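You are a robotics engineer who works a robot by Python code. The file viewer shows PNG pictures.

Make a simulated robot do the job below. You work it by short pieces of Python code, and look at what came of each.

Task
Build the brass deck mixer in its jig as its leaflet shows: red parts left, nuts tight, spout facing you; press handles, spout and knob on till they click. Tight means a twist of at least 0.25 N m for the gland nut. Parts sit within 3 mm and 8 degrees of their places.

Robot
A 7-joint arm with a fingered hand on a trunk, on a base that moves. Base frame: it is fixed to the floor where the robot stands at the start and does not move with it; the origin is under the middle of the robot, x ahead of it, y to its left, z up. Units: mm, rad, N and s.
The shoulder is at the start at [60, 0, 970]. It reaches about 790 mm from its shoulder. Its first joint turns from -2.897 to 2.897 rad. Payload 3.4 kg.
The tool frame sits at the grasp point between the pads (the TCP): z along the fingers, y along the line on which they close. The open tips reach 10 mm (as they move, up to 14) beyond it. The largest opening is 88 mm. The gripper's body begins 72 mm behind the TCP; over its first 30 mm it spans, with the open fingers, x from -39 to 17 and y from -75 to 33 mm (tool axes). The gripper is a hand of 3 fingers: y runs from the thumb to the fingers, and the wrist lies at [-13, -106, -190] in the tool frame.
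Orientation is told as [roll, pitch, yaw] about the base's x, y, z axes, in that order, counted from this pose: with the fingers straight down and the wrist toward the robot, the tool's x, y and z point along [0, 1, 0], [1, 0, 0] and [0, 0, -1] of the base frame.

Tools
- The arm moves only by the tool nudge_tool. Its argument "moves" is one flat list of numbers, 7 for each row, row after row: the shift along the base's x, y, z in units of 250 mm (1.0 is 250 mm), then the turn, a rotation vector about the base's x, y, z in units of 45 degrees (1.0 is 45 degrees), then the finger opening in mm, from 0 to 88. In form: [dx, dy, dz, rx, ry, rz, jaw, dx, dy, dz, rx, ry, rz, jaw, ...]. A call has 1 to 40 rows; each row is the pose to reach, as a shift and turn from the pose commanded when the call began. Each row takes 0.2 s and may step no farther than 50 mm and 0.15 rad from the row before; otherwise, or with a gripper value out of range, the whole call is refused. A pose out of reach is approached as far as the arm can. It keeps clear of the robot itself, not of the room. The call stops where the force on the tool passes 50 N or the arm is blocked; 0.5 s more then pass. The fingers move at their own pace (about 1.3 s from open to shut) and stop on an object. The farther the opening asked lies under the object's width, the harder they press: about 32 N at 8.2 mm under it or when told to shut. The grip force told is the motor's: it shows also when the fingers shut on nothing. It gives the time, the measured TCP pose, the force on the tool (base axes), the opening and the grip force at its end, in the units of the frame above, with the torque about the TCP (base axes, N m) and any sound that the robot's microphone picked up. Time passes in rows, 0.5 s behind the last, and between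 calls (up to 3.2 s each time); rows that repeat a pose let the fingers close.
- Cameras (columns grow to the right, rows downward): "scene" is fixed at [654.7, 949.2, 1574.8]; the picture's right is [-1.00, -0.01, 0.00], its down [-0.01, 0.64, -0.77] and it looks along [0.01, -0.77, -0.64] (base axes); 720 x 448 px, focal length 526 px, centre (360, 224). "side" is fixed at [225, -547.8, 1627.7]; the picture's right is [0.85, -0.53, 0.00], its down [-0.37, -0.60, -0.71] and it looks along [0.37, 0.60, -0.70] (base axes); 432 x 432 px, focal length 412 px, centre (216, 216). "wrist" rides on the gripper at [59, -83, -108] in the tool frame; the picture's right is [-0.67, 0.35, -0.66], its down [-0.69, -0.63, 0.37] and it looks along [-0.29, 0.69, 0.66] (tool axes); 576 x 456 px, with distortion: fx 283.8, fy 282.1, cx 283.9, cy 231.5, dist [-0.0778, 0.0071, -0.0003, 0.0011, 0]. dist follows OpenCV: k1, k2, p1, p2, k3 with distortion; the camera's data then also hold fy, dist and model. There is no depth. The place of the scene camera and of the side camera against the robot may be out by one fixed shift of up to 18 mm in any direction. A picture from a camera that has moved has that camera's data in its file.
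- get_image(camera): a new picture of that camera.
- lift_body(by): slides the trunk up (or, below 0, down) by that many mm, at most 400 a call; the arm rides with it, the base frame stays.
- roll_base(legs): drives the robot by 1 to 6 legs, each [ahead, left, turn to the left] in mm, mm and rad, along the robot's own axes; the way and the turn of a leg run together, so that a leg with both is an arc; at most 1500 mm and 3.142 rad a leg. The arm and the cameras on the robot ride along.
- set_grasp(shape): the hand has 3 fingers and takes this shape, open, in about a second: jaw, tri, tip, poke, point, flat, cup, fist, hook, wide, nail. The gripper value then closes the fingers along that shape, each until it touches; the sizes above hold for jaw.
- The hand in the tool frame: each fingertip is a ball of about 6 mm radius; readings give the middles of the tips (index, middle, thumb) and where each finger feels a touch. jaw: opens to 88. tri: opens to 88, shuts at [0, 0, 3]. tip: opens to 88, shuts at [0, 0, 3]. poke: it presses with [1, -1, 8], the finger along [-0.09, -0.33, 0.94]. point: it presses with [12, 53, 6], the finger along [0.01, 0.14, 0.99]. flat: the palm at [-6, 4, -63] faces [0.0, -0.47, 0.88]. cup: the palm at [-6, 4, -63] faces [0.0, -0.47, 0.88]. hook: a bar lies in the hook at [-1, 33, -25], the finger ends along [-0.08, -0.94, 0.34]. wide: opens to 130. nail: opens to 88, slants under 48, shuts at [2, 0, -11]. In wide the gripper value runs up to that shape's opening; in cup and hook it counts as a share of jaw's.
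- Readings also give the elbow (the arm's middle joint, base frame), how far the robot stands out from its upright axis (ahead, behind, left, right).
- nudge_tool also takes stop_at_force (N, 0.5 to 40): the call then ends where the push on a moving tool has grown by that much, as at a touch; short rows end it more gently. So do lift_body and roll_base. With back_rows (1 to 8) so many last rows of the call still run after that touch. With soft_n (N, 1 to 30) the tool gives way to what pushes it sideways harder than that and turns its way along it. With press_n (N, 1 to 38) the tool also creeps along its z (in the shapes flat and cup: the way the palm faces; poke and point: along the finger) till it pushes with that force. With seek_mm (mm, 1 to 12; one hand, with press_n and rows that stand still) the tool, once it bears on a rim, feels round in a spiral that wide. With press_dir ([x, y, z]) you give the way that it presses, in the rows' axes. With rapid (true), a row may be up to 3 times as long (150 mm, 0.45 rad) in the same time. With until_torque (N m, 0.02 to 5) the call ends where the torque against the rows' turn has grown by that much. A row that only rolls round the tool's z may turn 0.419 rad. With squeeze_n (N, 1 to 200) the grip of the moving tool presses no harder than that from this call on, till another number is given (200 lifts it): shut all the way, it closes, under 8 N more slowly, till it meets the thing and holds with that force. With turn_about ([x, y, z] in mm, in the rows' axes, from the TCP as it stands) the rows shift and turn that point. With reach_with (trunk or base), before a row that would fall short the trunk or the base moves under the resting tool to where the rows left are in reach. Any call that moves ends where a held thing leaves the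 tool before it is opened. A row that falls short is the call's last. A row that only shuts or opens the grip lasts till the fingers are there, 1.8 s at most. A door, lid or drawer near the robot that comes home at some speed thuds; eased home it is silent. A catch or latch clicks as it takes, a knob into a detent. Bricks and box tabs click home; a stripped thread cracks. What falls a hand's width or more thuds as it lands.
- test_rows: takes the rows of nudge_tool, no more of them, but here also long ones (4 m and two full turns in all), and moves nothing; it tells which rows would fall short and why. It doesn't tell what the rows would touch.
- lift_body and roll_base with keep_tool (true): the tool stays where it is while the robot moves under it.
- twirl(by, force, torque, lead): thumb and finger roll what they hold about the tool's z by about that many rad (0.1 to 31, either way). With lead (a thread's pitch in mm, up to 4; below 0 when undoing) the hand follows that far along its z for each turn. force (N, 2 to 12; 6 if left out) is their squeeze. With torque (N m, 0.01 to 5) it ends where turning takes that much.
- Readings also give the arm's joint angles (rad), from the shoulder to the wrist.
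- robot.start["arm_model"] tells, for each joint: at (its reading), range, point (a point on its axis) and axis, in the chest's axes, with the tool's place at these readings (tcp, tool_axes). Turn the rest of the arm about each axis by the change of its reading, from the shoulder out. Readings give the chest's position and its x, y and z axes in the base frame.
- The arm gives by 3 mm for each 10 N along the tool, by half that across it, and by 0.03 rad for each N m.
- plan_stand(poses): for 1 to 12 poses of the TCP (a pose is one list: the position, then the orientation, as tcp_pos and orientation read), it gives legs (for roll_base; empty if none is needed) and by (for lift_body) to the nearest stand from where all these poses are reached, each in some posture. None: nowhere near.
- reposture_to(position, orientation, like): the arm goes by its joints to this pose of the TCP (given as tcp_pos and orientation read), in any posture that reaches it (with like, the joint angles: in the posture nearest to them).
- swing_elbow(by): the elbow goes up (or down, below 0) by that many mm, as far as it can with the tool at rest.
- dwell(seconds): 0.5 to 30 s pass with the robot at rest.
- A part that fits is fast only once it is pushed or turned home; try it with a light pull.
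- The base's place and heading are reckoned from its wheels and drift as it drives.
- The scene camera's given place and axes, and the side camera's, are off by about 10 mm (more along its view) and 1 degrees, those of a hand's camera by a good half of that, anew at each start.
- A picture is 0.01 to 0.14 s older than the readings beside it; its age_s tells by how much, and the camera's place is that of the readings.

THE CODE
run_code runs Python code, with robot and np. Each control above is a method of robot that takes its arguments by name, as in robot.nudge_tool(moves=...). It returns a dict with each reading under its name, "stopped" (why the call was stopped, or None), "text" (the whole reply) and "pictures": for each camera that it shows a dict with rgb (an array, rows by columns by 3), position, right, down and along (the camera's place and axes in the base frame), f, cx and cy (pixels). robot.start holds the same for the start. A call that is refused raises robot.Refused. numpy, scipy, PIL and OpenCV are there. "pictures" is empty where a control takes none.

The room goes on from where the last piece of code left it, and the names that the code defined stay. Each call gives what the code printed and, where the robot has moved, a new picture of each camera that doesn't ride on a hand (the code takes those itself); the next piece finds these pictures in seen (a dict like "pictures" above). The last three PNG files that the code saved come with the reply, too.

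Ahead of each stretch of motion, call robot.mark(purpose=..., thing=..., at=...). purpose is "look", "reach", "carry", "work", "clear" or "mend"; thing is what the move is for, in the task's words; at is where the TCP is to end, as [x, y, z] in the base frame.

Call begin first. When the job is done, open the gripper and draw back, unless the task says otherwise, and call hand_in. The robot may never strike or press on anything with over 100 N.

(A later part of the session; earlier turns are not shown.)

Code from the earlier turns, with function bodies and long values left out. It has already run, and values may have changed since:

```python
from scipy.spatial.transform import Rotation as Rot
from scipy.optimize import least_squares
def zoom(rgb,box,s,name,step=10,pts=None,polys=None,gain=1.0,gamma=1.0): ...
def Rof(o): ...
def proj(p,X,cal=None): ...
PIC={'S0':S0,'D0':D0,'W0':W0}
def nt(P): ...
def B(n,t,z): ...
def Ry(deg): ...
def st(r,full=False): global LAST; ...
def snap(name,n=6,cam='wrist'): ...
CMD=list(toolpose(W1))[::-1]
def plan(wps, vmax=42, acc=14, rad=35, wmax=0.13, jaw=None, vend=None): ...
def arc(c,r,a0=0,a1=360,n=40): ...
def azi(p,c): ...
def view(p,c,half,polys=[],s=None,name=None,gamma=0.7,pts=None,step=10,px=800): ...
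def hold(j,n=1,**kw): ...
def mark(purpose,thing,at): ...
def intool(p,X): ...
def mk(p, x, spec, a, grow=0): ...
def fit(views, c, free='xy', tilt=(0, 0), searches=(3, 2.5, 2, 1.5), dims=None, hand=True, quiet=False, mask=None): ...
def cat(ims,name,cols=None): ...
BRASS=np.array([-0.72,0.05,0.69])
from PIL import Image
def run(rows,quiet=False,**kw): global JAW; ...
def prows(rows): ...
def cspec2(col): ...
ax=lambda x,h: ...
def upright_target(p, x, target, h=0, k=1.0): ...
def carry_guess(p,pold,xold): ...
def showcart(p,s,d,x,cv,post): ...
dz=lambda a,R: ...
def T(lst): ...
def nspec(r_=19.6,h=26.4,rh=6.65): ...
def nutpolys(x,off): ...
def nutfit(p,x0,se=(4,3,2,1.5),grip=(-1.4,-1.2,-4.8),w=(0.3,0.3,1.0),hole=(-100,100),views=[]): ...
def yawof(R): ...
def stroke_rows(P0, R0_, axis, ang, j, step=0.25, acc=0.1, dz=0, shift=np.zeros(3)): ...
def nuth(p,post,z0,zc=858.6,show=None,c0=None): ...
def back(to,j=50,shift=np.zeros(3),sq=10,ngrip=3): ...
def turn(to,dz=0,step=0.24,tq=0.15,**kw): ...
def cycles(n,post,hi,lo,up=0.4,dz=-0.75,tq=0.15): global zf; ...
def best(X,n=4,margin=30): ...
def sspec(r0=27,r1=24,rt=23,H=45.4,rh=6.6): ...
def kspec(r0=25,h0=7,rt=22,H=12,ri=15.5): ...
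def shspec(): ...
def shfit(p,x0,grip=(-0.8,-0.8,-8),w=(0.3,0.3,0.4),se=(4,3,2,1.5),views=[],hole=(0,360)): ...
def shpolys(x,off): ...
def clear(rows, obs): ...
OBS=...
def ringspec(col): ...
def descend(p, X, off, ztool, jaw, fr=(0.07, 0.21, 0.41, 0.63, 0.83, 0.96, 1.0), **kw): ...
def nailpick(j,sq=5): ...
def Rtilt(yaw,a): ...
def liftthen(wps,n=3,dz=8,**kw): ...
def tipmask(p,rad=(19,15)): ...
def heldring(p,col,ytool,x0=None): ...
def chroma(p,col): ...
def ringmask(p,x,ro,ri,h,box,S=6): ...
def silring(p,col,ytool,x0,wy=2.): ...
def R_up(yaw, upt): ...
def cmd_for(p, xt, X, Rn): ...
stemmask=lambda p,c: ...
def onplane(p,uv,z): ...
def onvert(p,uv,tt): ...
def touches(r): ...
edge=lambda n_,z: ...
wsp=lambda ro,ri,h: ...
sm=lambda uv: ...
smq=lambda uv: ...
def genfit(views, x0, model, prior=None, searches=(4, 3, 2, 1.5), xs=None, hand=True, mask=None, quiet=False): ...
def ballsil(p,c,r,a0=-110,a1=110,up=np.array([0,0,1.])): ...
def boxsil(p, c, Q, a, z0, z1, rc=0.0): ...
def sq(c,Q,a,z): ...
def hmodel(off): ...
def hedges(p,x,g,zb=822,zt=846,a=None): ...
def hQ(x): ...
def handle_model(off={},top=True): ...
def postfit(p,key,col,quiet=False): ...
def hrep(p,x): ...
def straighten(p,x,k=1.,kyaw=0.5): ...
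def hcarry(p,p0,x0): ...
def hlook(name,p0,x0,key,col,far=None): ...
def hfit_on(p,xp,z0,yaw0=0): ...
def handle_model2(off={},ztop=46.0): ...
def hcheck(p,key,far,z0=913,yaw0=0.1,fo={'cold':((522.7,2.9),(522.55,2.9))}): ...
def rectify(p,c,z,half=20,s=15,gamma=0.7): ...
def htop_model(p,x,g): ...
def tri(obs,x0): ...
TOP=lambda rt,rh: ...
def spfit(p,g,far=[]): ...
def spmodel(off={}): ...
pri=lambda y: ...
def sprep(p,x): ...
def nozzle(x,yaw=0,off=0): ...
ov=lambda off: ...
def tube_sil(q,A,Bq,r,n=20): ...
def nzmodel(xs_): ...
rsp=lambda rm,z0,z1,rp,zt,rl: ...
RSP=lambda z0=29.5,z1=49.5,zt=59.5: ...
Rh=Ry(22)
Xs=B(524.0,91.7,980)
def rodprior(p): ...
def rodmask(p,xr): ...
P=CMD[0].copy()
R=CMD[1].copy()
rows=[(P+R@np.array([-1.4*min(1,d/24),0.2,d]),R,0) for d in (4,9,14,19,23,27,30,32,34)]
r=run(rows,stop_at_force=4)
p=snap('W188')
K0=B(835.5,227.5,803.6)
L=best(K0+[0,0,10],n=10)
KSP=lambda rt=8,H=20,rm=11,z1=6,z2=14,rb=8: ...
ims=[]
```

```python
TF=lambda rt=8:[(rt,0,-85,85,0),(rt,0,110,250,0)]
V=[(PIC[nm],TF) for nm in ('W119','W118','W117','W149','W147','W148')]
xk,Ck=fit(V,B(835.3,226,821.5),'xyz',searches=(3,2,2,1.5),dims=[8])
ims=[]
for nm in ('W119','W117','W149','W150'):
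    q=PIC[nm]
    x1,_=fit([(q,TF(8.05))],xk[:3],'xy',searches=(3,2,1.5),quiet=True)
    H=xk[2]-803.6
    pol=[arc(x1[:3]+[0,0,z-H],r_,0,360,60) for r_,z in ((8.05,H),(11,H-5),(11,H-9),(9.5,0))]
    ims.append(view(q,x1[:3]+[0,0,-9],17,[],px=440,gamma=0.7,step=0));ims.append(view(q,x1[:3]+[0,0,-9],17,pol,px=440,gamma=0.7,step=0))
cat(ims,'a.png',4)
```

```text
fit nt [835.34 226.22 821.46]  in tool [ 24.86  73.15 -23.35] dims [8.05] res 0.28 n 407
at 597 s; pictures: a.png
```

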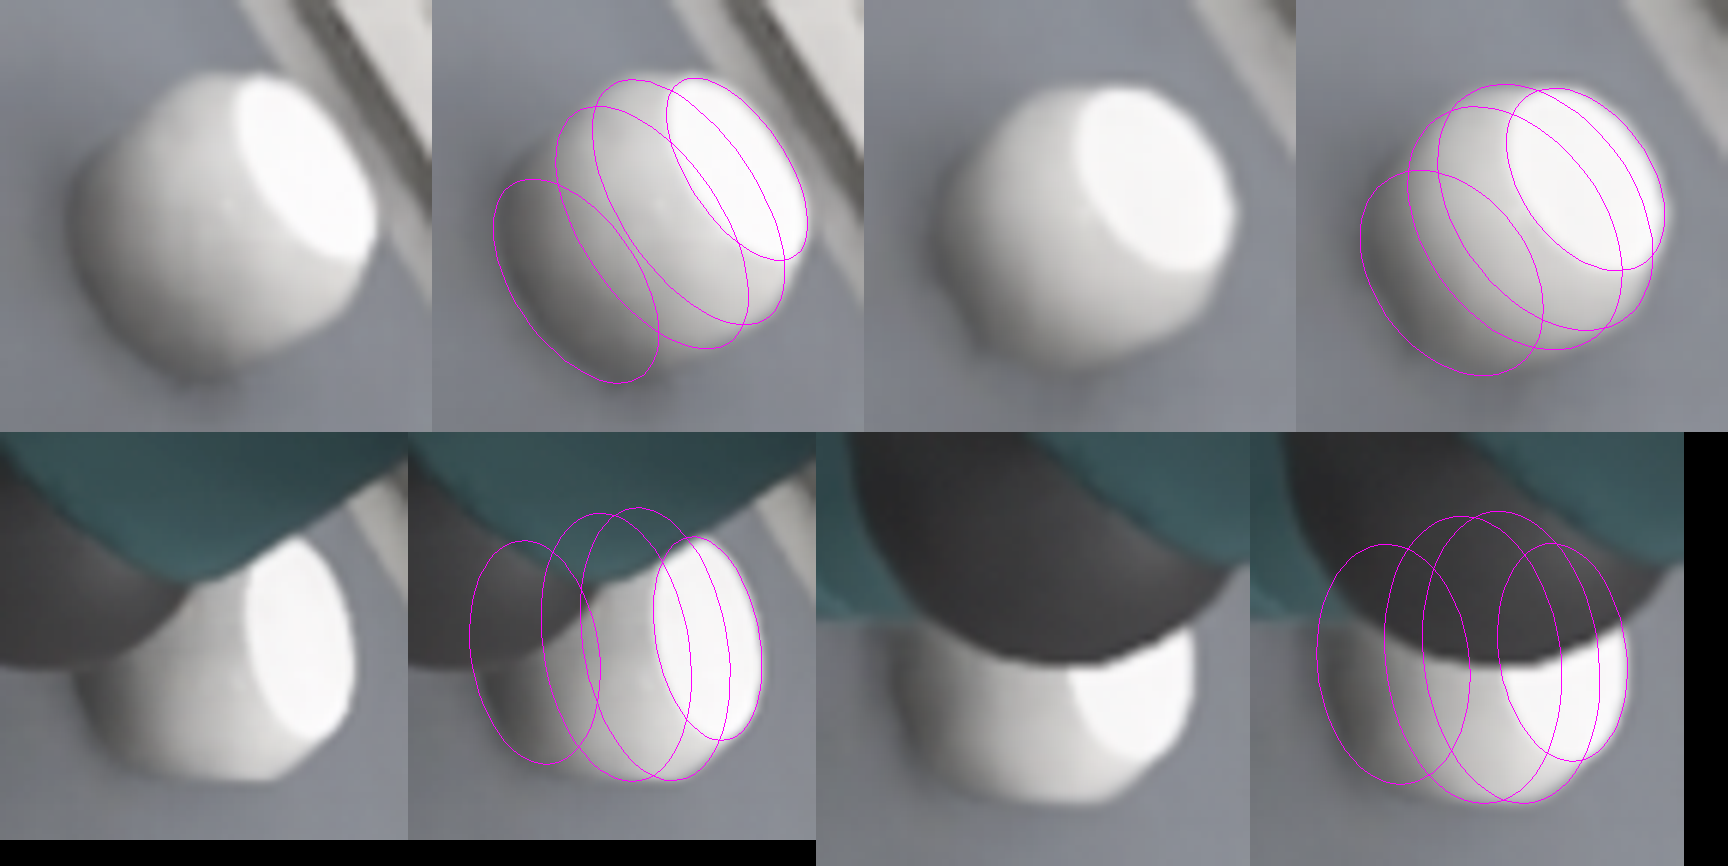

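```python
OBS['rodm']=(524,92,6,1011)
Rk=Ry(20); Kc=B(835.3,226.2,803.6)
P=CMD[0].copy(); R=CMD[1].copy()
mark('clear','lift rod',P+[0,0,40])
rows=[(P,R,22),(P+[0,0,4],R,30),(P+[0,0,16],R,34),(P+[0,0,30],R,38),(P+[0,0,40],R,40)]
r=run(rows)
p=snap('W189')
x0=B(524,92,980-30.5)
RM=[('L',5.9,32,5.9,49,1,0),('L',5.9,32,5.9,49,-1,0),(5.8,30.6,-70,70,0),('L',3,54.5,3,59,1,0),('L',3,54.5,3,59,-1,0),(2.8,60.1,110,250,0),(5.8,50.5,-70,70,0)]
C=mk(p,np.array(list(x0)+[0,0]),RM,azi(p,x0),0)
cat([view(p,Xs+[0,0,12],30,[]),view(p,Xs+[0,0,12],30,C)],'a.png')
```

```text
t=599.4 pos=[ 530.5   -0.1 1036.7] nt=[522.3  93.1] ori=[-0.1 -0.1 21.6] F=[0.5, 0.0, -0.2] T=[0.01, 0.0, 0.02] gap=39.1 ff=0.0 tips [[6.2, 24.6, 2.6], [-9.5, 25.0, 3.2], [-0.3, -26.7, 1.7]] | joints allow a turn about the tool's z of: [0.175, -1.396] | stopped: None
   cmd nt [ 522.66   93.72 1035.4 ] err [-0.5 -0.5  1.3] rows 5 q [0.607, -0.478, 0.093, 1.932, 0.483, 1.203, -0.778] chest z 909.4
at 599 s; pictures: scene, side, a.png
```

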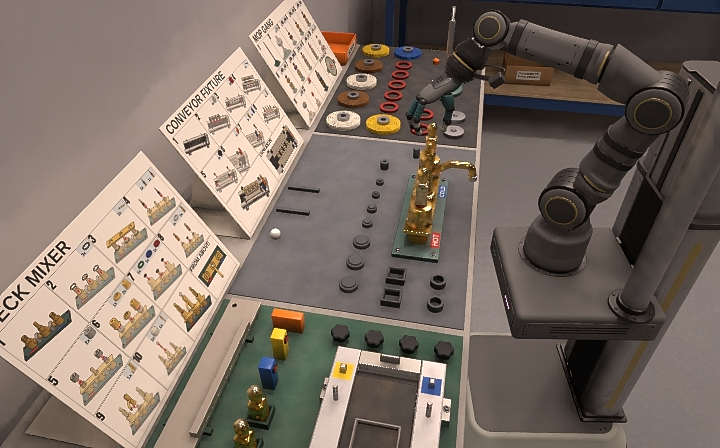

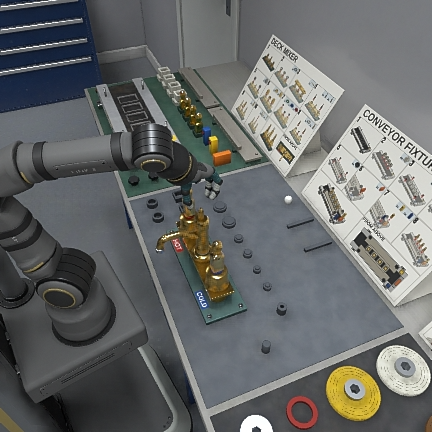

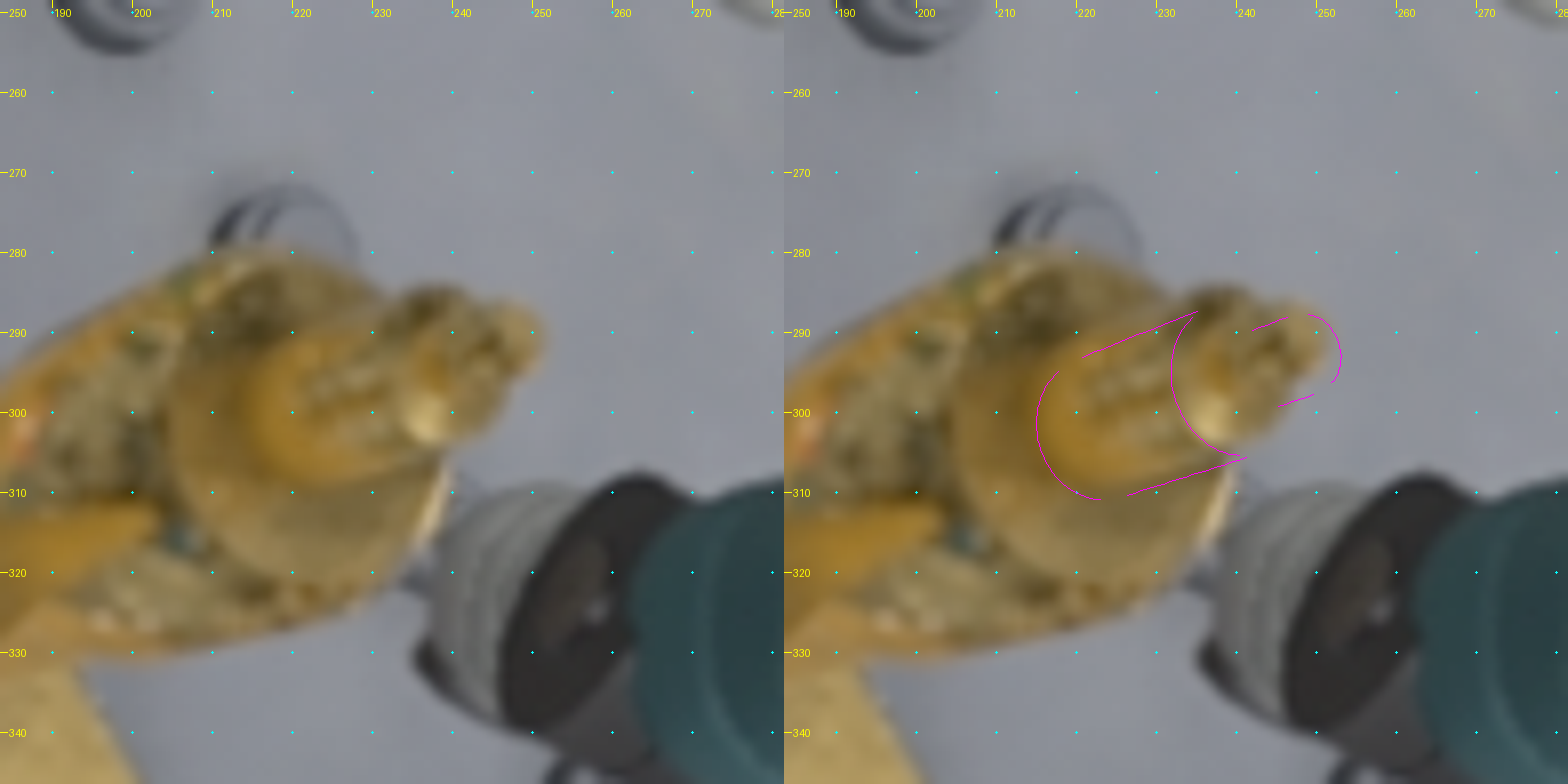

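```python
TOPo=[(13.38,0,-100,100,-1),(13.38,0,100,135,0)]
xs,Cs=fit([(p,TOPo)],B(524.8,93,980),'xy',searches=(3,2,1.5))
RM2=lambda z0=0,z1=20,zt=29.6:[('L',5.9,z0+2,5.9,z1-1,1,0),('L',5.9,z0+2,5.9,z1-1,-1,0),(5.8,z0,-70,70,0),(3,zt,100,260,BRASS),(5.9,z1,95,130,BRASS),(5.9,z1,230,265,BRASS)]
xr,Cr=fit([(p,RM2)],xs[:3],'xy',searches=(3,2,1.5),dims=[0,20,29.6])
view(p,Xs+[0,0,12],26,Cs[0]+Cr[0],name='a.png')
p189,xr189,xs189=p,xr,xs
Pk=Kc+[0,0,46]-Rk@np.array([-1,-1,0])
wps=[(B(690,140,1030),Ry(21),90),(Pk+[0,0,45],Rk,30),(Pk,Rk)]
rows=plan(wps,vmax=44,acc=14,jaw=40)
prows(rows); clear(rows,{k:OBS[k] for k in ('coldh','hoth','spoutm','rodm')})
print(T([(r_[0],r_[1]) for r_ in rows]+[(Kc+[0,0,12],Rk)]))
```

```text
fit nt [524.44  92.69 980.  ]  in tool [-1.8   1.68 56.09]  res 0.22 n 38
fit nt [517.79  94.77 980.  ]  in tool [ 2.6  -3.74 56.06] dims [12.75 28.31 36.6 ] res 0.14 n 117
[ 532.    96.3 1035.1] yaw 21.9 j 40 wd 226
[ 554.5  102.5 1034.4] yaw 21.8 j 40 wd 246
[ 589.2  112.1 1033.3] yaw 21.6 j 40 wd 278
[ 628.5  123.4 1030.8] yaw 21.4 j 40 wd 315
[ 666.5  136.4 1022.6] yaw 21.1 j 40 wd 352
[ 701.9  151.  1008.2] yaw 20.9 j 40 wd 387
[733.8 166.8 987.9] yaw 20.7 j 40 wd 419
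[762.1 183.2 963.1] yaw 20.5 j 40 wd 448
[789.6 199.7 937.6] yaw 20.3 j 40 wd 477
[817.1 216.2 912. ] yaw 20.1 j 40 wd 506
[833.9 226.3 882.4] yaw 20.0 j 40 wd 524
[835.9 227.5 859.3] yaw 20.0 j 40 wd 526
[835.9 227.5 849.6] yaw 20.0 j 40 wd 526
   clearance coldh 54 (0, array([-24., -40.,  10.]))
   clearance hoth 59 (0, array([20., 40., 10.]))
   clearance spoutm 43 (1, array([ -2., -40.,  10.]))
   clearance rodm 14 (1, array([ -2., -40.,  10.]))
every row is in reach
at 599 s; pictures: scene, side, a.png
```

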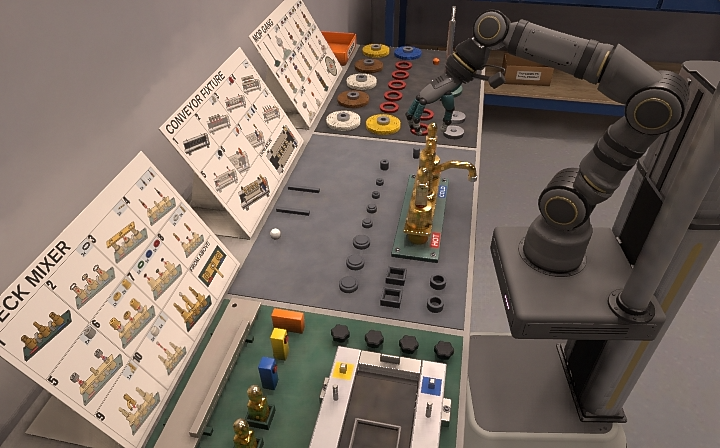

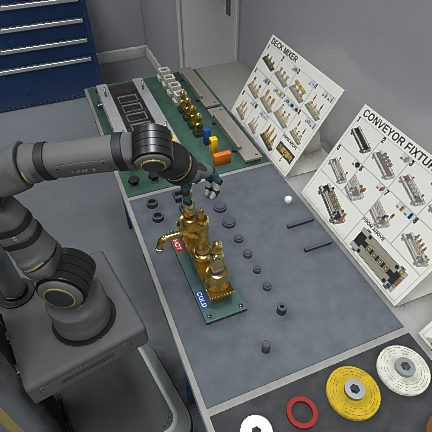

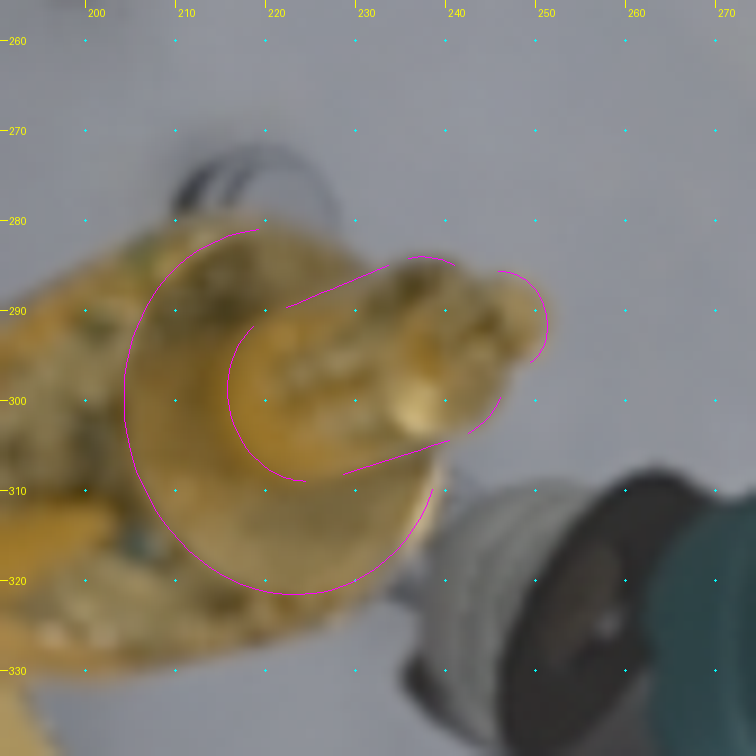

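```python
xr189,Cr=fit([(p,RM2(0,20,29.6))],xs[:3],'xyt',searches=(2,1.5,1.5))
im1=view(p,Xs+[0,0,12],26,Cs[0]+Cr[0],px=600)
mark('reach','knob',Kc+[0,0,12.5])
r=run(rows)
p=snap('W190')
xk,Ck=fit([(p,TF(8.05))],Kc+[0,0,18],'xy',searches=(5,4,3,2,1.5))
cat([im1,view(p,xk[:3]-[0,0,8],30,Ck[0],px=600),Image.fromarray(p['rgb'])],'a.png')
```

```text
fit nt [525.6   92.58 980.  ] tilt(nt) [-4.65  1.66] in tool [-2.32  2.72 56.1 ]  res 0.14 n 121
t=603.3 pos=[863.4  75.3 848.9] nt=[836.7 225.9] ori=[-0.2  0.  20.1] F=[-0.1, 0.1, 0.6] T=[-0.02, -0.01, 0.03] gap=39.3 ff=0.1 tips [[6.2, 24.6, 2.6], [-9.5, 25.0, 3.2], [-0.3, -26.7, 1.7]] | joints allow a turn about the tool's z of: [1.047, -0.524] | stopped: None
   cmd nt [835.9  227.48 849.6 ] err [ 0.53 -1.73 -0.7 ] rows 13 q [0.166, 0.827, 0.264, 0.937, -0.089, 0.756, -0.176] chest z 909.3
fit nt [834.67 226.49 821.6 ]  in tool [ 1.7  -1.47 26.8 ]  res 0.12 n 76
at 603 s; pictures: scene, side, a.png
```

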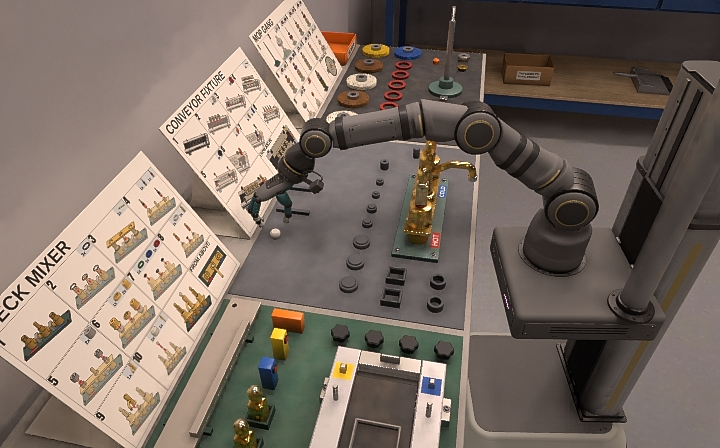

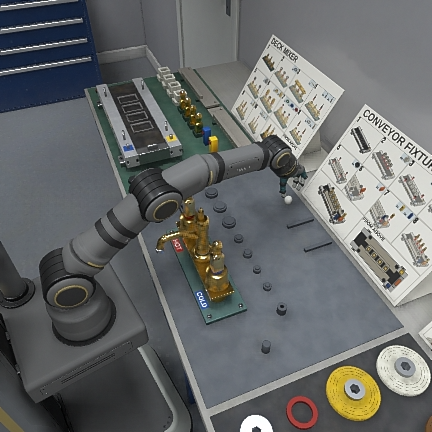

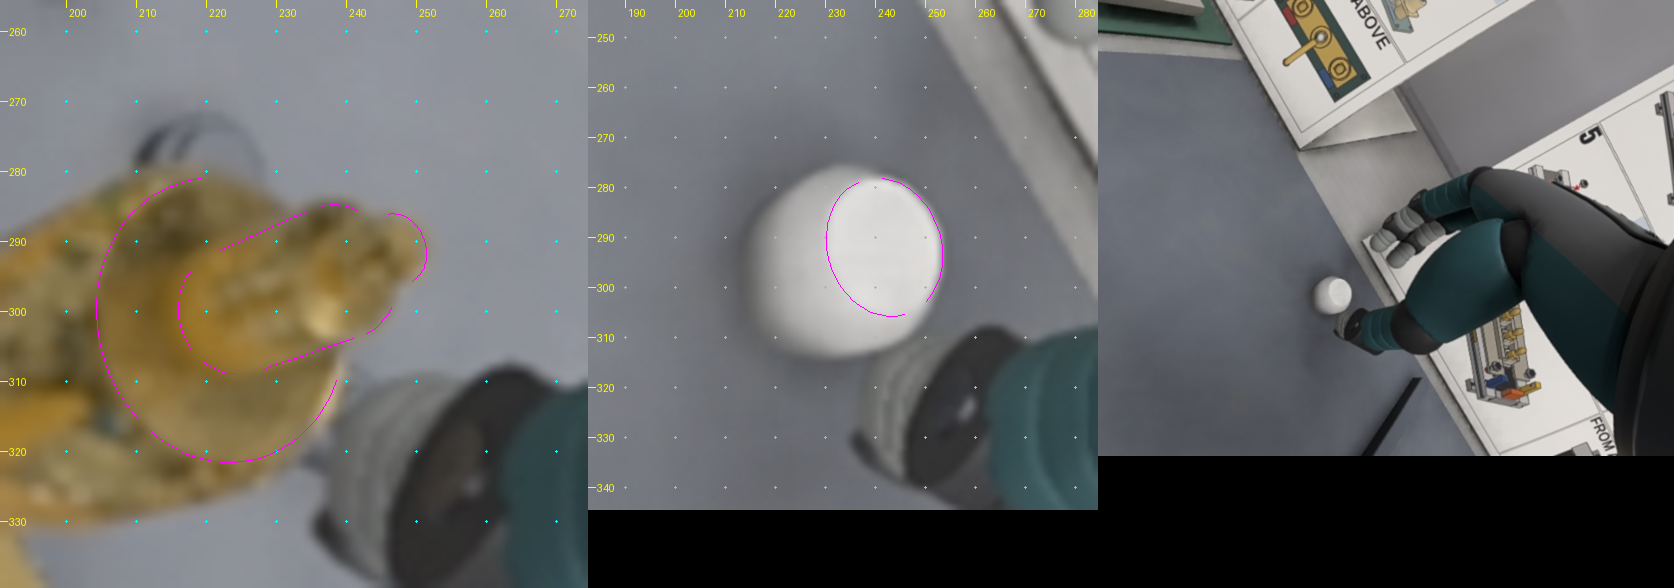

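```python
print(nt(np.array(LAST['elbow'])), LAST['chest position'])
am=robot.start['arm_model']; print({k:(v if k!='joints' else None) for k,v in am.items()} if isinstance(am,dict) else am)
W=np.array(LAST['tcp_pos'])+Rof(LAST['orientation'])@np.array([-13,-106,-190.]); E=np.array(LAST['elbow']); S=np.array(LAST['chest position'])+[60,0,0]; S[2]=970
def segd(A,B_,X): d=B_-A; s=np.clip((X-A)@d/(d@d),0,1); return np.linalg.norm(A+s*d-X)
for nm,X in (('rod',B(524,92,1010)),('hot',B(523.6,183,999)),('cold',B(523,2.5,999))):
    print(nm,segd(S,E,X),segd(E,W,X))
print(nt(W))
```

```text
[ 438.31  115.03 1061.2 ] [175.8, 61.1, 909.3]
{'at': [0.73548, -0.20682, -0.26843, 1.79018, 0.51365, 1.22138, -1.10584], 'range': [[-2.86234, 2.86234], [-1.46608, 2.05949], [-2.56563, 2.56563], [0.03491, 2.56563], [-2.86234, 2.86234], [-2.00713, 2.00713], [-3.00197, 3.00197]], 'point': [[60.6, -0.2, -153.2], [60.7, -0.2, 0.3], [48.9, 10.5, 76.8], [39.1, 7.2, 261.9], [91.9, -77.9, 294.1], [206.5, -255.3, 289.8], [248.5, -255.3, 233.9]], 'axis': [[-0.0007, 0.0002, -1.0], [0.6709, 0.7415, -0.0003], [-0.1516, 0.1375, 0.9788], [0.8394, 0.5409, 0.054], [0.5425, -0.8398, -0.0203], [0.7142, 0.4483, 0.5375], [0.6013, 0.0001, -0.799]], 'slides': [False, False, False, False, False, False, False], 'tcp': [312.2, -242.6, 99.9], 'tool_axes': [[0.0, 1.0, 0.0002], [1.0, 0.0, -0.0006], [-0.0006, 0.0002, -1.0]]}
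rod 102.44515588362518 60.44326917505437
hot 125.55628873881788 73.88658321793278
cold 153.96048112094934 139.83163859354767
[ 741.45  177.79 1038.94]
at 603 s; pictures: none, as the robot has not moved
```

```python
def fk(q,chest):
    Rr_=np.eye(3); t=np.zeros(3); pts=[]; axs=[]
    for i in range(7):
        a=Rr_@np.array(am['axis'][i]); o=Rr_@np.array(am['point'][i])+t; pts.append(o); axs.append(a)
        Q=Rot.from_rotvec(a/np.linalg.norm(a)*(q[i]-am['at'][i])).as_matrix()
        Rr_=Q@Rr_; t=Q@(t-o)+o
    cx=[np.array(LAST[k]) for k in LAST if k.startswith('chest') and 'axis' in k or k.startswith('chest ax')]
    return np.array(pts),np.array(axs),Rr_@np.array(am['tcp'])+t,Rr_@np.array(am['tool_axes']).T
print([ (k,LAST[k]) for k in LAST if k.startswith('chest')])
q0=np.array(LAST['joint angles']); 
pts,axs,tc,Rt=fk(q0,None)
CA=np.array([LAST[k] for k in LAST if k.startswith('chest') and k!='chest position'],float).reshape(3,3).T
ch=np.array(LAST['chest position'])
print(CA, ch+CA@tc, LAST['tcp_pos'])
def report(q):
    pts,axs,tc,Rt=fk(q,None); Pw=ch+pts@CA.T; Aw=axs@CA.T
    print('joints nt',[np.round(nt(v)) for v in Pw])
    A0=Pw[4]+Aw[4]*((Pw[3]-Pw[4])@Aw[4]); A1=Pw[4]+Aw[4]*((Pw[5]-Pw[4])@Aw[4])
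    for nm,X in (('rod',B(524,92,1010)),('hot',B(523.6,183,999)),('cold',B(523,2.5,999)),('nozzle',B(450,92,965))):
        print(nm,'forearm axis %.0f'%segd(A0,A1,X),'elbow %.0f'%np.linalg.norm(Pw[3]-X),'upper %.0f'%segd(Pw[1],Pw[3],X))
    return Pw,A0,A1
Pw,A0,A1=report(q0)
tg=tc+CA.T@np.array([0,0,-33.])
s=least_squares(lambda q:np.concatenate([fk(q,None)[2]-tg,200*Rot.from_matrix(fk(q,None)[3]@Rt.T).as_rotvec(),(q-q0)*0.5]),q0)
print(s.x); report(s.x)
sc=seen['scene']; 
S_=PIC['S33']; 
im=zoom(sc['rgb'],(290,80,540,230),5,None,step=0,polys=[proj(S_,np.array([A0,A1])),proj(S_,Pw[1:4])],pts=[proj(S_,B(524,92,1010))])
sd=seen['side']; im2=zoom(sd['rgb'],(110,140,300,280),5,None,step=0,polys=[proj(PIC['D33'],np.array([A0,A1])),proj(PIC['D33'],Pw[1:4])],pts=[proj(PIC['D33'],B(524,92,1010))])
cat([im,im2],'a.png')
```

```text
[('chest position', [175.8, 61.1, 909.3]), ('chest axes', [[1.0, 0.003, -0.0001], [-0.003, 1.0, -0.0005], [0.0001, 0.0005, 1.0]])]
[[ 1. -0.  0.]
 [ 0.  1.  0.]
 [-0. -0.  1.]] [863.46  75.57 851.41] [863.4, 75.3, 848.9]
joints nt [array([222., 102., 756.]), array([222., 102., 910.]), array([280., 102., 962.]), array([ 436.,  114., 1061.]), array([ 539.,  131., 1077.]), array([ 741.,  178., 1041.]), array([781., 192., 985.])]
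rod forearm axis 78 elbow 104 upper 104
hot forearm axis 95 elbow 128 upper 128
cold forearm axis 148 elbow 154 upper 154
nozzle forearm axis 128 elbow 100 upper 89
[ 0.17  0.85  0.26  1.01 -0.09  0.67 -0.18]
joints nt [array([222., 102., 756.]), array([222., 102., 910.]), array([281., 102., 961.]), array([ 439.,  112., 1056.]), array([ 543.,  130., 1063.]), array([ 741.,  178., 1008.]), array([781., 192., 952.])]
rod forearm axis 67 elbow 99 upper 99
hot forearm axis 85 elbow 124 upper 124
cold forearm axis 141 elbow 149 upper 149
nozzle forearm axis 121 elbow 94 upper 84
at 603 s; pictures: a.png
```

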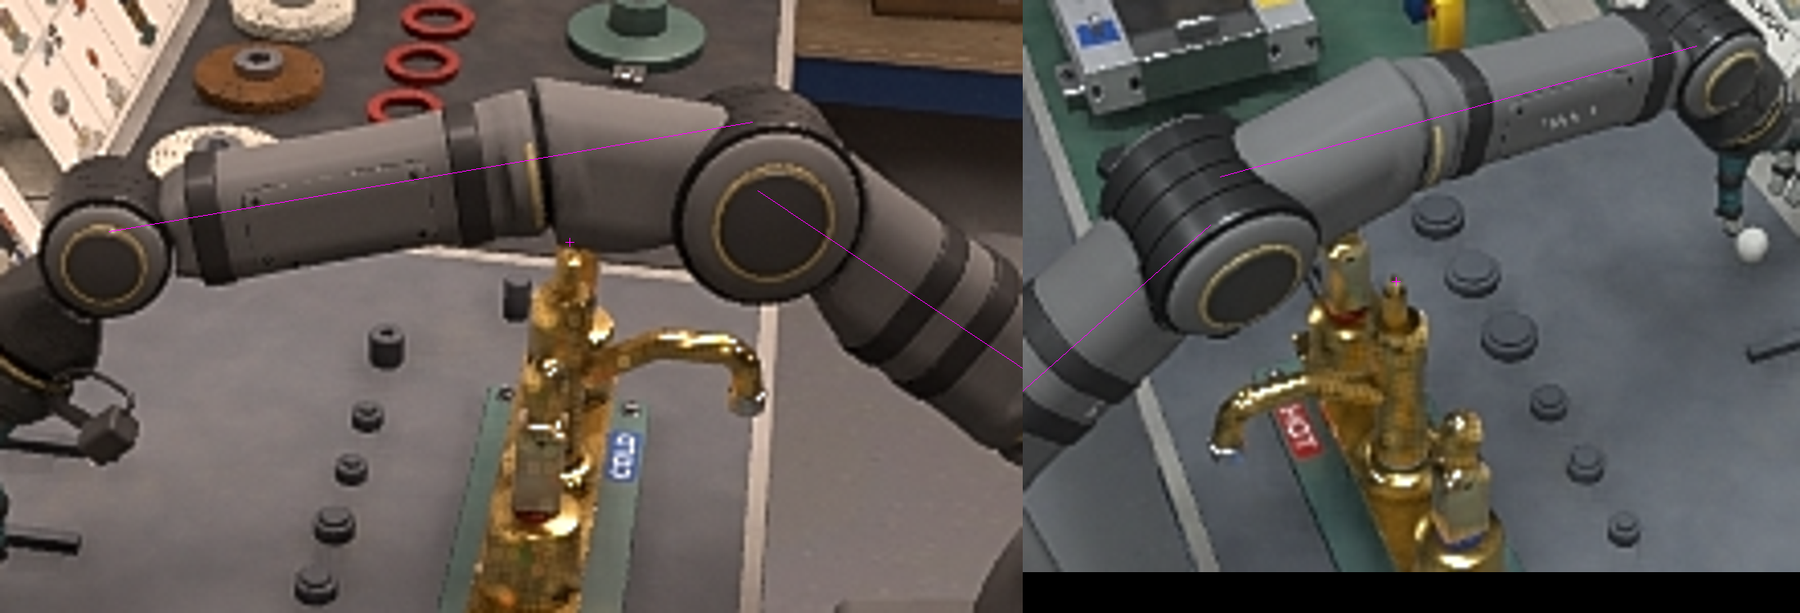

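```python
Pn=cmd_for(p,np.array([-1.2,-0.8,-5.8]),xk[:3],Rk); print(nt(Pn))
P=CMD[0].copy()
rows=[(P+(Pn-P)*np.array([a,a,b]),Rk,j) for a,b,j in ((0.5,0.15,39),(0.9,0.42,38),(1,0.7,36),(1,0.9,36),(1,1,36))]
r=run(rows)
p=snap('W191')
xk,Ck=fit([(p,TF(8.05))],xk[:3],'xy',searches=(5,4,3,2,1.5))
print(nt(np.array(r['elbow'])))
cat([view(p,xk[:3]-[0,0,8],30,Ck[0],px=700),Image.fromarray(p['rgb'])],'a.png')
```

```text
[834.35 229.9  816.99]
t=604.6 pos=[862.7  78.7 818.4] nt=[835.4 229.1] ori=[-0.2  0.  20.1] F=[0.6, -0.3, 0.6] T=[0.0, -0.02, -0.01] gap=36.9 ff=0.0 tips [[5.4, 23.2, 3.2], [-8.8, 23.5, 2.5], [-0.3, -25.1, 2.2]] | joints allow a turn about the tool's z of: [1.047, -0.524] | stopped: None
   cmd nt [834.35 229.9  816.99] err [ 0.93 -0.98  1.41] rows 5 q [0.162, 0.852, 0.257, 1.004, -0.093, 0.667, -0.173] chest z 909.3
fit nt [835.41 226.22 821.6 ]  in tool [-2.38 -1.16 -4.41]  res 0.11 n 79
[ 437.69  114.51 1057.1 ]
at 605 s; pictures: scene, side, a.png
```

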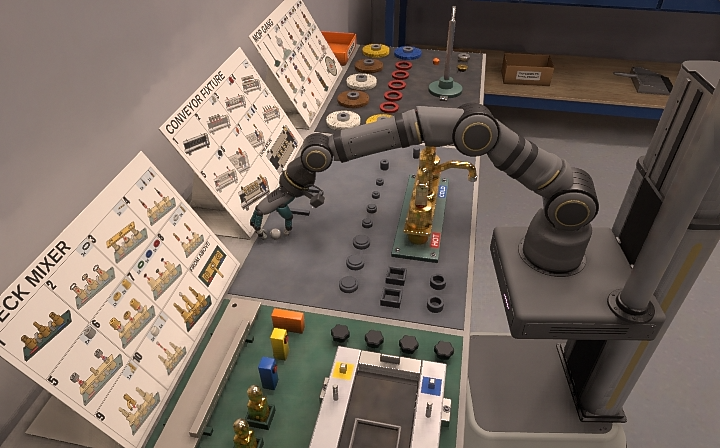

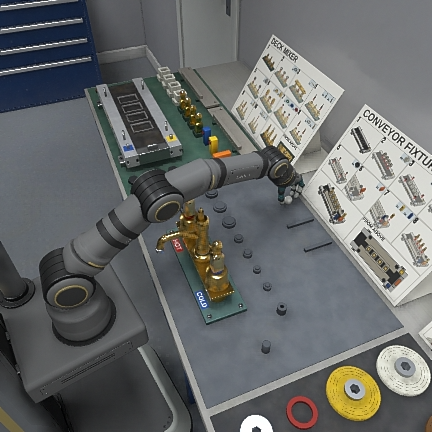

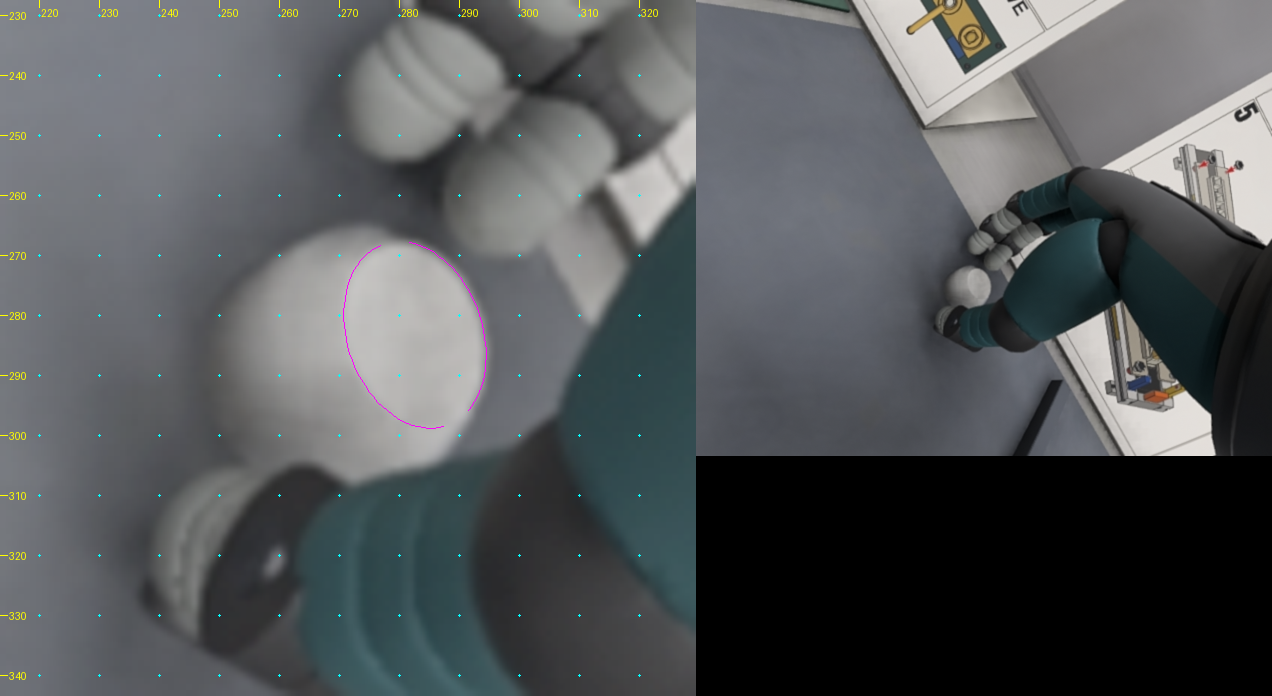

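```python
r=hold(0,1,squeeze_n=13)
p=snap('W192')
print(touches(r))
xk,Ck=fit([(p,TF(8.05))],xk[:3],'xy',searches=(5,4,3,2,1.5))
cat([view(p,xk[:3]-[0,0,8],30,[],px=700),view(p,xk[:3]-[0,0,8],30,Ck[0],px=700)],'a.png')
```

```text
t=606.4 pos=[862.7  78.8 818.3] nt=[835.4 229.2] ori=[-0.2  0.  20.1] F=[-0.1, 0.3, 1.0] T=[-0.01, -0.03, -0.01] gap=14.2 ff=9.5 tips [[4.4, 10.4, 2.7], [-10.1, 13.2, 3.7], [0.5, -15.3, 2.2]] | mean force: [-0.07, 0.05, 0.28] ; touch: [[2.5, 7.3, 3.5], [-9.3, 9.2, 3.1], [-0.4, -11.6, 3.0]] ; joints allow a turn about the tool's z of: [1.047, -0.524] | stopped: None
   cmd nt [834.35 229.9  816.99] err [ 0.93 -0.88  1.31] rows 1 q [0.162, 0.852, 0.257, 1.004, -0.093, 0.667, -0.173] chest z 909.3
[array([2.5, 7.3, 3.5]), array([-9.3,  9.2,  3.1]), array([ -0.4, -11.6,   3. ])]
fit nt [835.54 225.19 821.6 ]  in tool [-3.48 -1.42 -4.44]  res 0.12 n 46
at 606 s; pictures: scene, side, a.png
```

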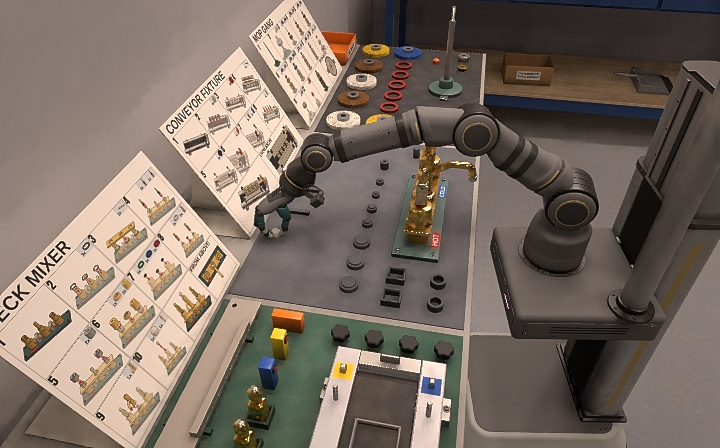

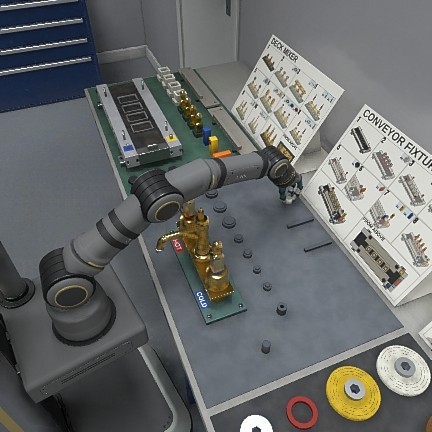

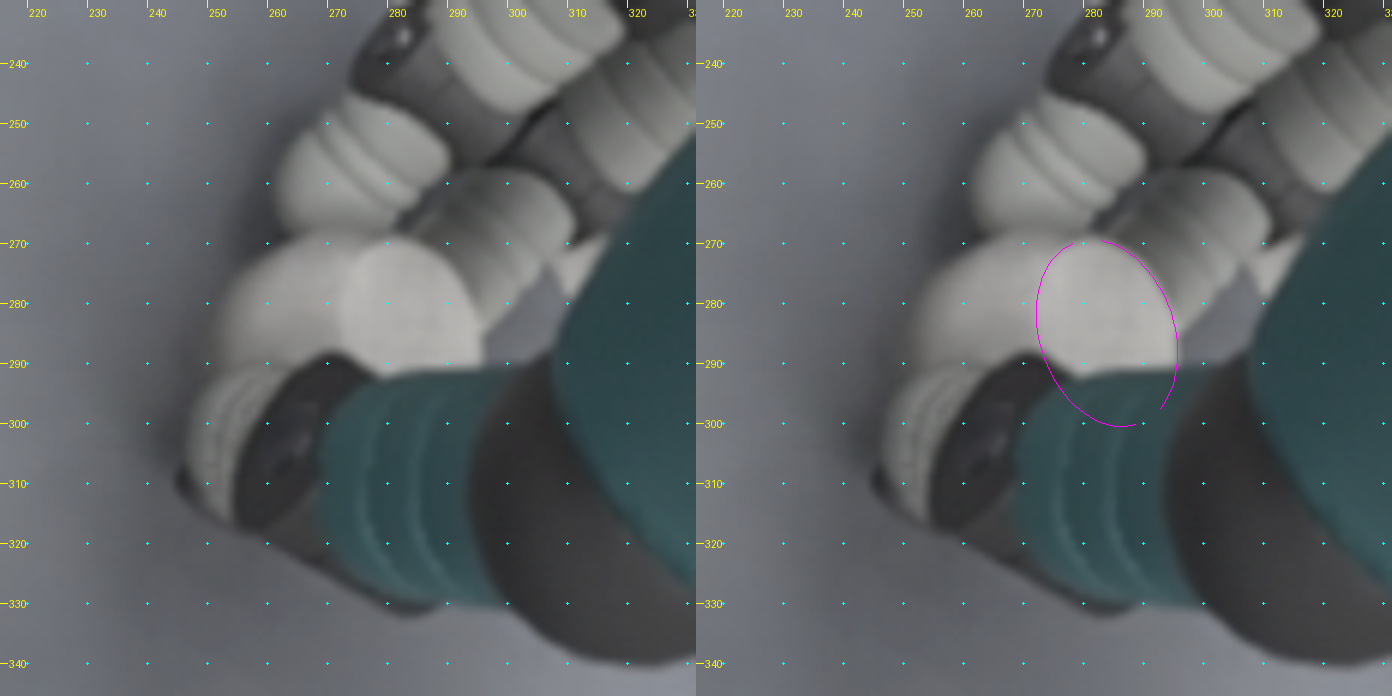

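```python
pkn,xkn=p,xk
xtk=intool(p,xk[:3]-[0,0,18]); print(xtk)
Xpin=B(524.0,92.3,1009.6)
Ph=Xpin+[0,0,17]-Rh@xtk
mark('carry','knob',Ph-[0,0,26])
wps=[(B(822,220,905),Rk,30),(B(700,146,1038),Ry(21),90),(Ph+[0,0,4],Rh,8),(Ph,Rh)]
rows=liftthen(wps,n=2,dz=8,vmax=38,acc=10)
prows(rows); clear(rows,{k:OBS[k] for k in ('coldh','hoth','spoutm','rodm')})
r=run(rows)
p=snap('W193')
print(touches(r))
x0=carry_guess(p,pkn,xkn)
xk,Ck=fit([(p,TF(8.05))],x0[:3],'xy',searches=(3,2,1.5))
xs,Cs=fit([(p,TOPo)],B(524.4,92.5,980),'xy',searches=(4,3,2,1.5))
xr,Cr=fit([(p,RM2(0,20,29.6))],xs[:3],'xy',searches=(3,2,1.5),mask=tipmask(p))
cat([view(p,Xpin+[0,0,3],36,[]),view(p,Xpin+[0,0,3],36,Ck[0]+Cs[0]+Cr[0])],'a.png')
```

```text
[-3.43 -1.43 13.56]
[834.4 229.9 825. ] yaw 20.0 j 0 wd 524
[834.4 229.9 833. ] yaw 20.0 j 0 wd 524
[833.  228.8 841.1] yaw 20.0 j 0 wd 522
[829.8 226.2 859.7] yaw 20.0 j 0 wd 519
[824.2 222.  887.9] yaw 20.0 j 0 wd 513
[808.7 211.9 919. ] yaw 20.1 j 0 wd 496
[785.9 198.1 944.4] yaw 20.3 j 0 wd 472
[762.8 184.1 969.5] yaw 20.5 j 0 wd 448
[738.8 170.2 993.7] yaw 20.7 j 0 wd 423
[ 711.1  156.5 1013.7] yaw 20.9 j 0 wd 395
[ 680.   143.5 1028.5] yaw 21.1 j 0 wd 365
[ 646.4  131.5 1037.5] yaw 21.3 j 0 wd 332
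[ 611.4  120.8 1041.1] yaw 21.5 j 0 wd 298
[ 576.3  110.9 1042.3] yaw 21.7 j 0 wd 265
[ 548.4  102.9 1043.3] yaw 21.9 j 0 wd 239
[ 530.1   97.7 1043.9] yaw 22.0 j 0 wd 222
[ 524.    96.  1040.2] yaw 22.0 j 0 wd 217
   clearance coldh 59 (16, array([-24., -40.,  10.]))
   clearance hoth 58 (16, array([20., 40., 10.]))
   clearance spoutm 51 (13, array([ -2., -40.,  10.]))
   clearance rodm 23 (14, array([ -2., -40.,  10.]))
t=610.7 pos=[ 531.     2.5 1040.5] nt=[522.3  95.8] ori=[-0.1 -0.2 21.8] F=[-0.6, -0.1, -0.4] T=[0.04, -0.02, 0.02] gap=15.4 ff=9.3 tips [[6.1, 9.0, 3.0], [-8.9, 12.8, 2.7], [0.2, -14.5, 1.8]] | touch: [[2.0, 7.5, 3.6], [-7.8, 9.1, 2.4], [-0.8, -10.4, 1.9]] ; joints allow a turn about the tool's z of: [0.175, -1.396] | stopped: None
   cmd nt [ 524.04   96.01 1040.16] err [-1.76  0.09  0.34] rows 17 q [0.62, -0.475, 0.112, 1.915, 0.487, 1.213, -0.766] chest z 908.9
[array([2. , 7.5, 3.6]), array([-7.8,  9.1,  2.4]), array([ -0.8, -10.4,   1.9])]
fit nt [ 522.91   91.96 1044.88]  in tool [-4.46 -1.15 -4.44]  res 0.13 n 43
fit nt [523.35  91.89 980.  ]  in tool [-4.59 -1.01 60.44]  res 0.18 n 44
fit nt [524.32  91.91 980.  ]  in tool [-4.94 -0.1  60.45]  res 0.26 n 78
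at 611 s; pictures: scene, side, a.png
```

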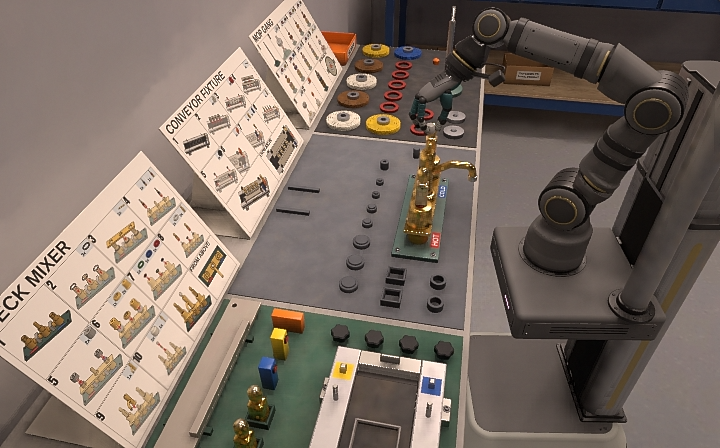

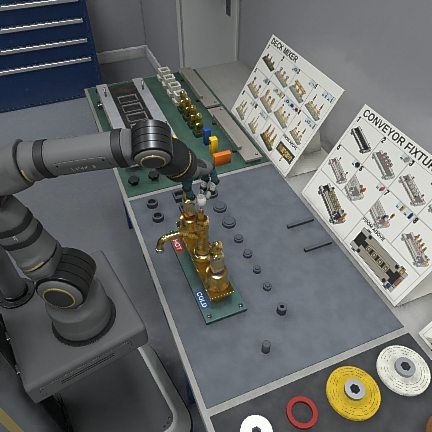

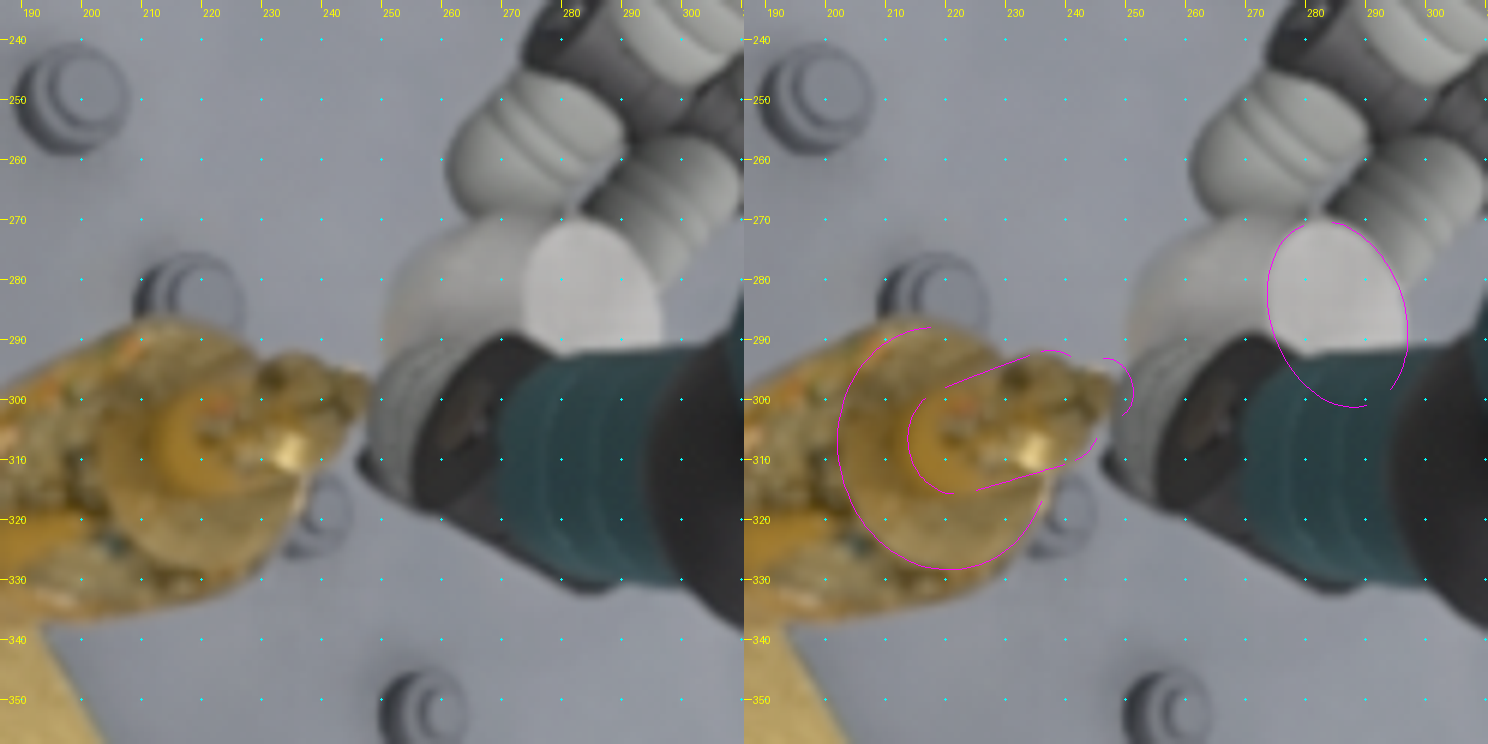

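```python
S=snap('S34',16,'scene'); D=snap('D34',16,'side')
RV=[(13.38,0,-180,180,0),(5.9,20,-180,180,0),(3,29.6,-180,180,0),('L',5.9,0,5.9,20,1,0),('L',5.9,0,5.9,20,-1,0)]
xx=np.array(list(B(523.6,92,980))+[0,0]); kk=np.array(list(xk[:3]-[0,0,18])+[0,0])
KV=[(9,0,-180,180,0),(11,4,-180,180,0),(11,14,-180,180,0),(8,18,-180,180,0)]
ims=[]
for q in (S,D):
    ims.append(view(q,Xpin+[0,0,0],48,[],px=600,step=0,gamma=0.8)); ims.append(view(q,Xpin,48,mk(q,xx,RV,azi(q,xx[:3]))+mk(q,kk,KV,azi(q,kk[:3])),px=600,step=0,gamma=0.8))
cat(ims,'a.png',2)
cat([zoom(PIC[nm]['rgb'],(195,270,265,335),12,None,gamma=0.8) for nm in ('W189','W193')],'b.png')
```

```text
at 611 s; pictures: a.png, b.png
```

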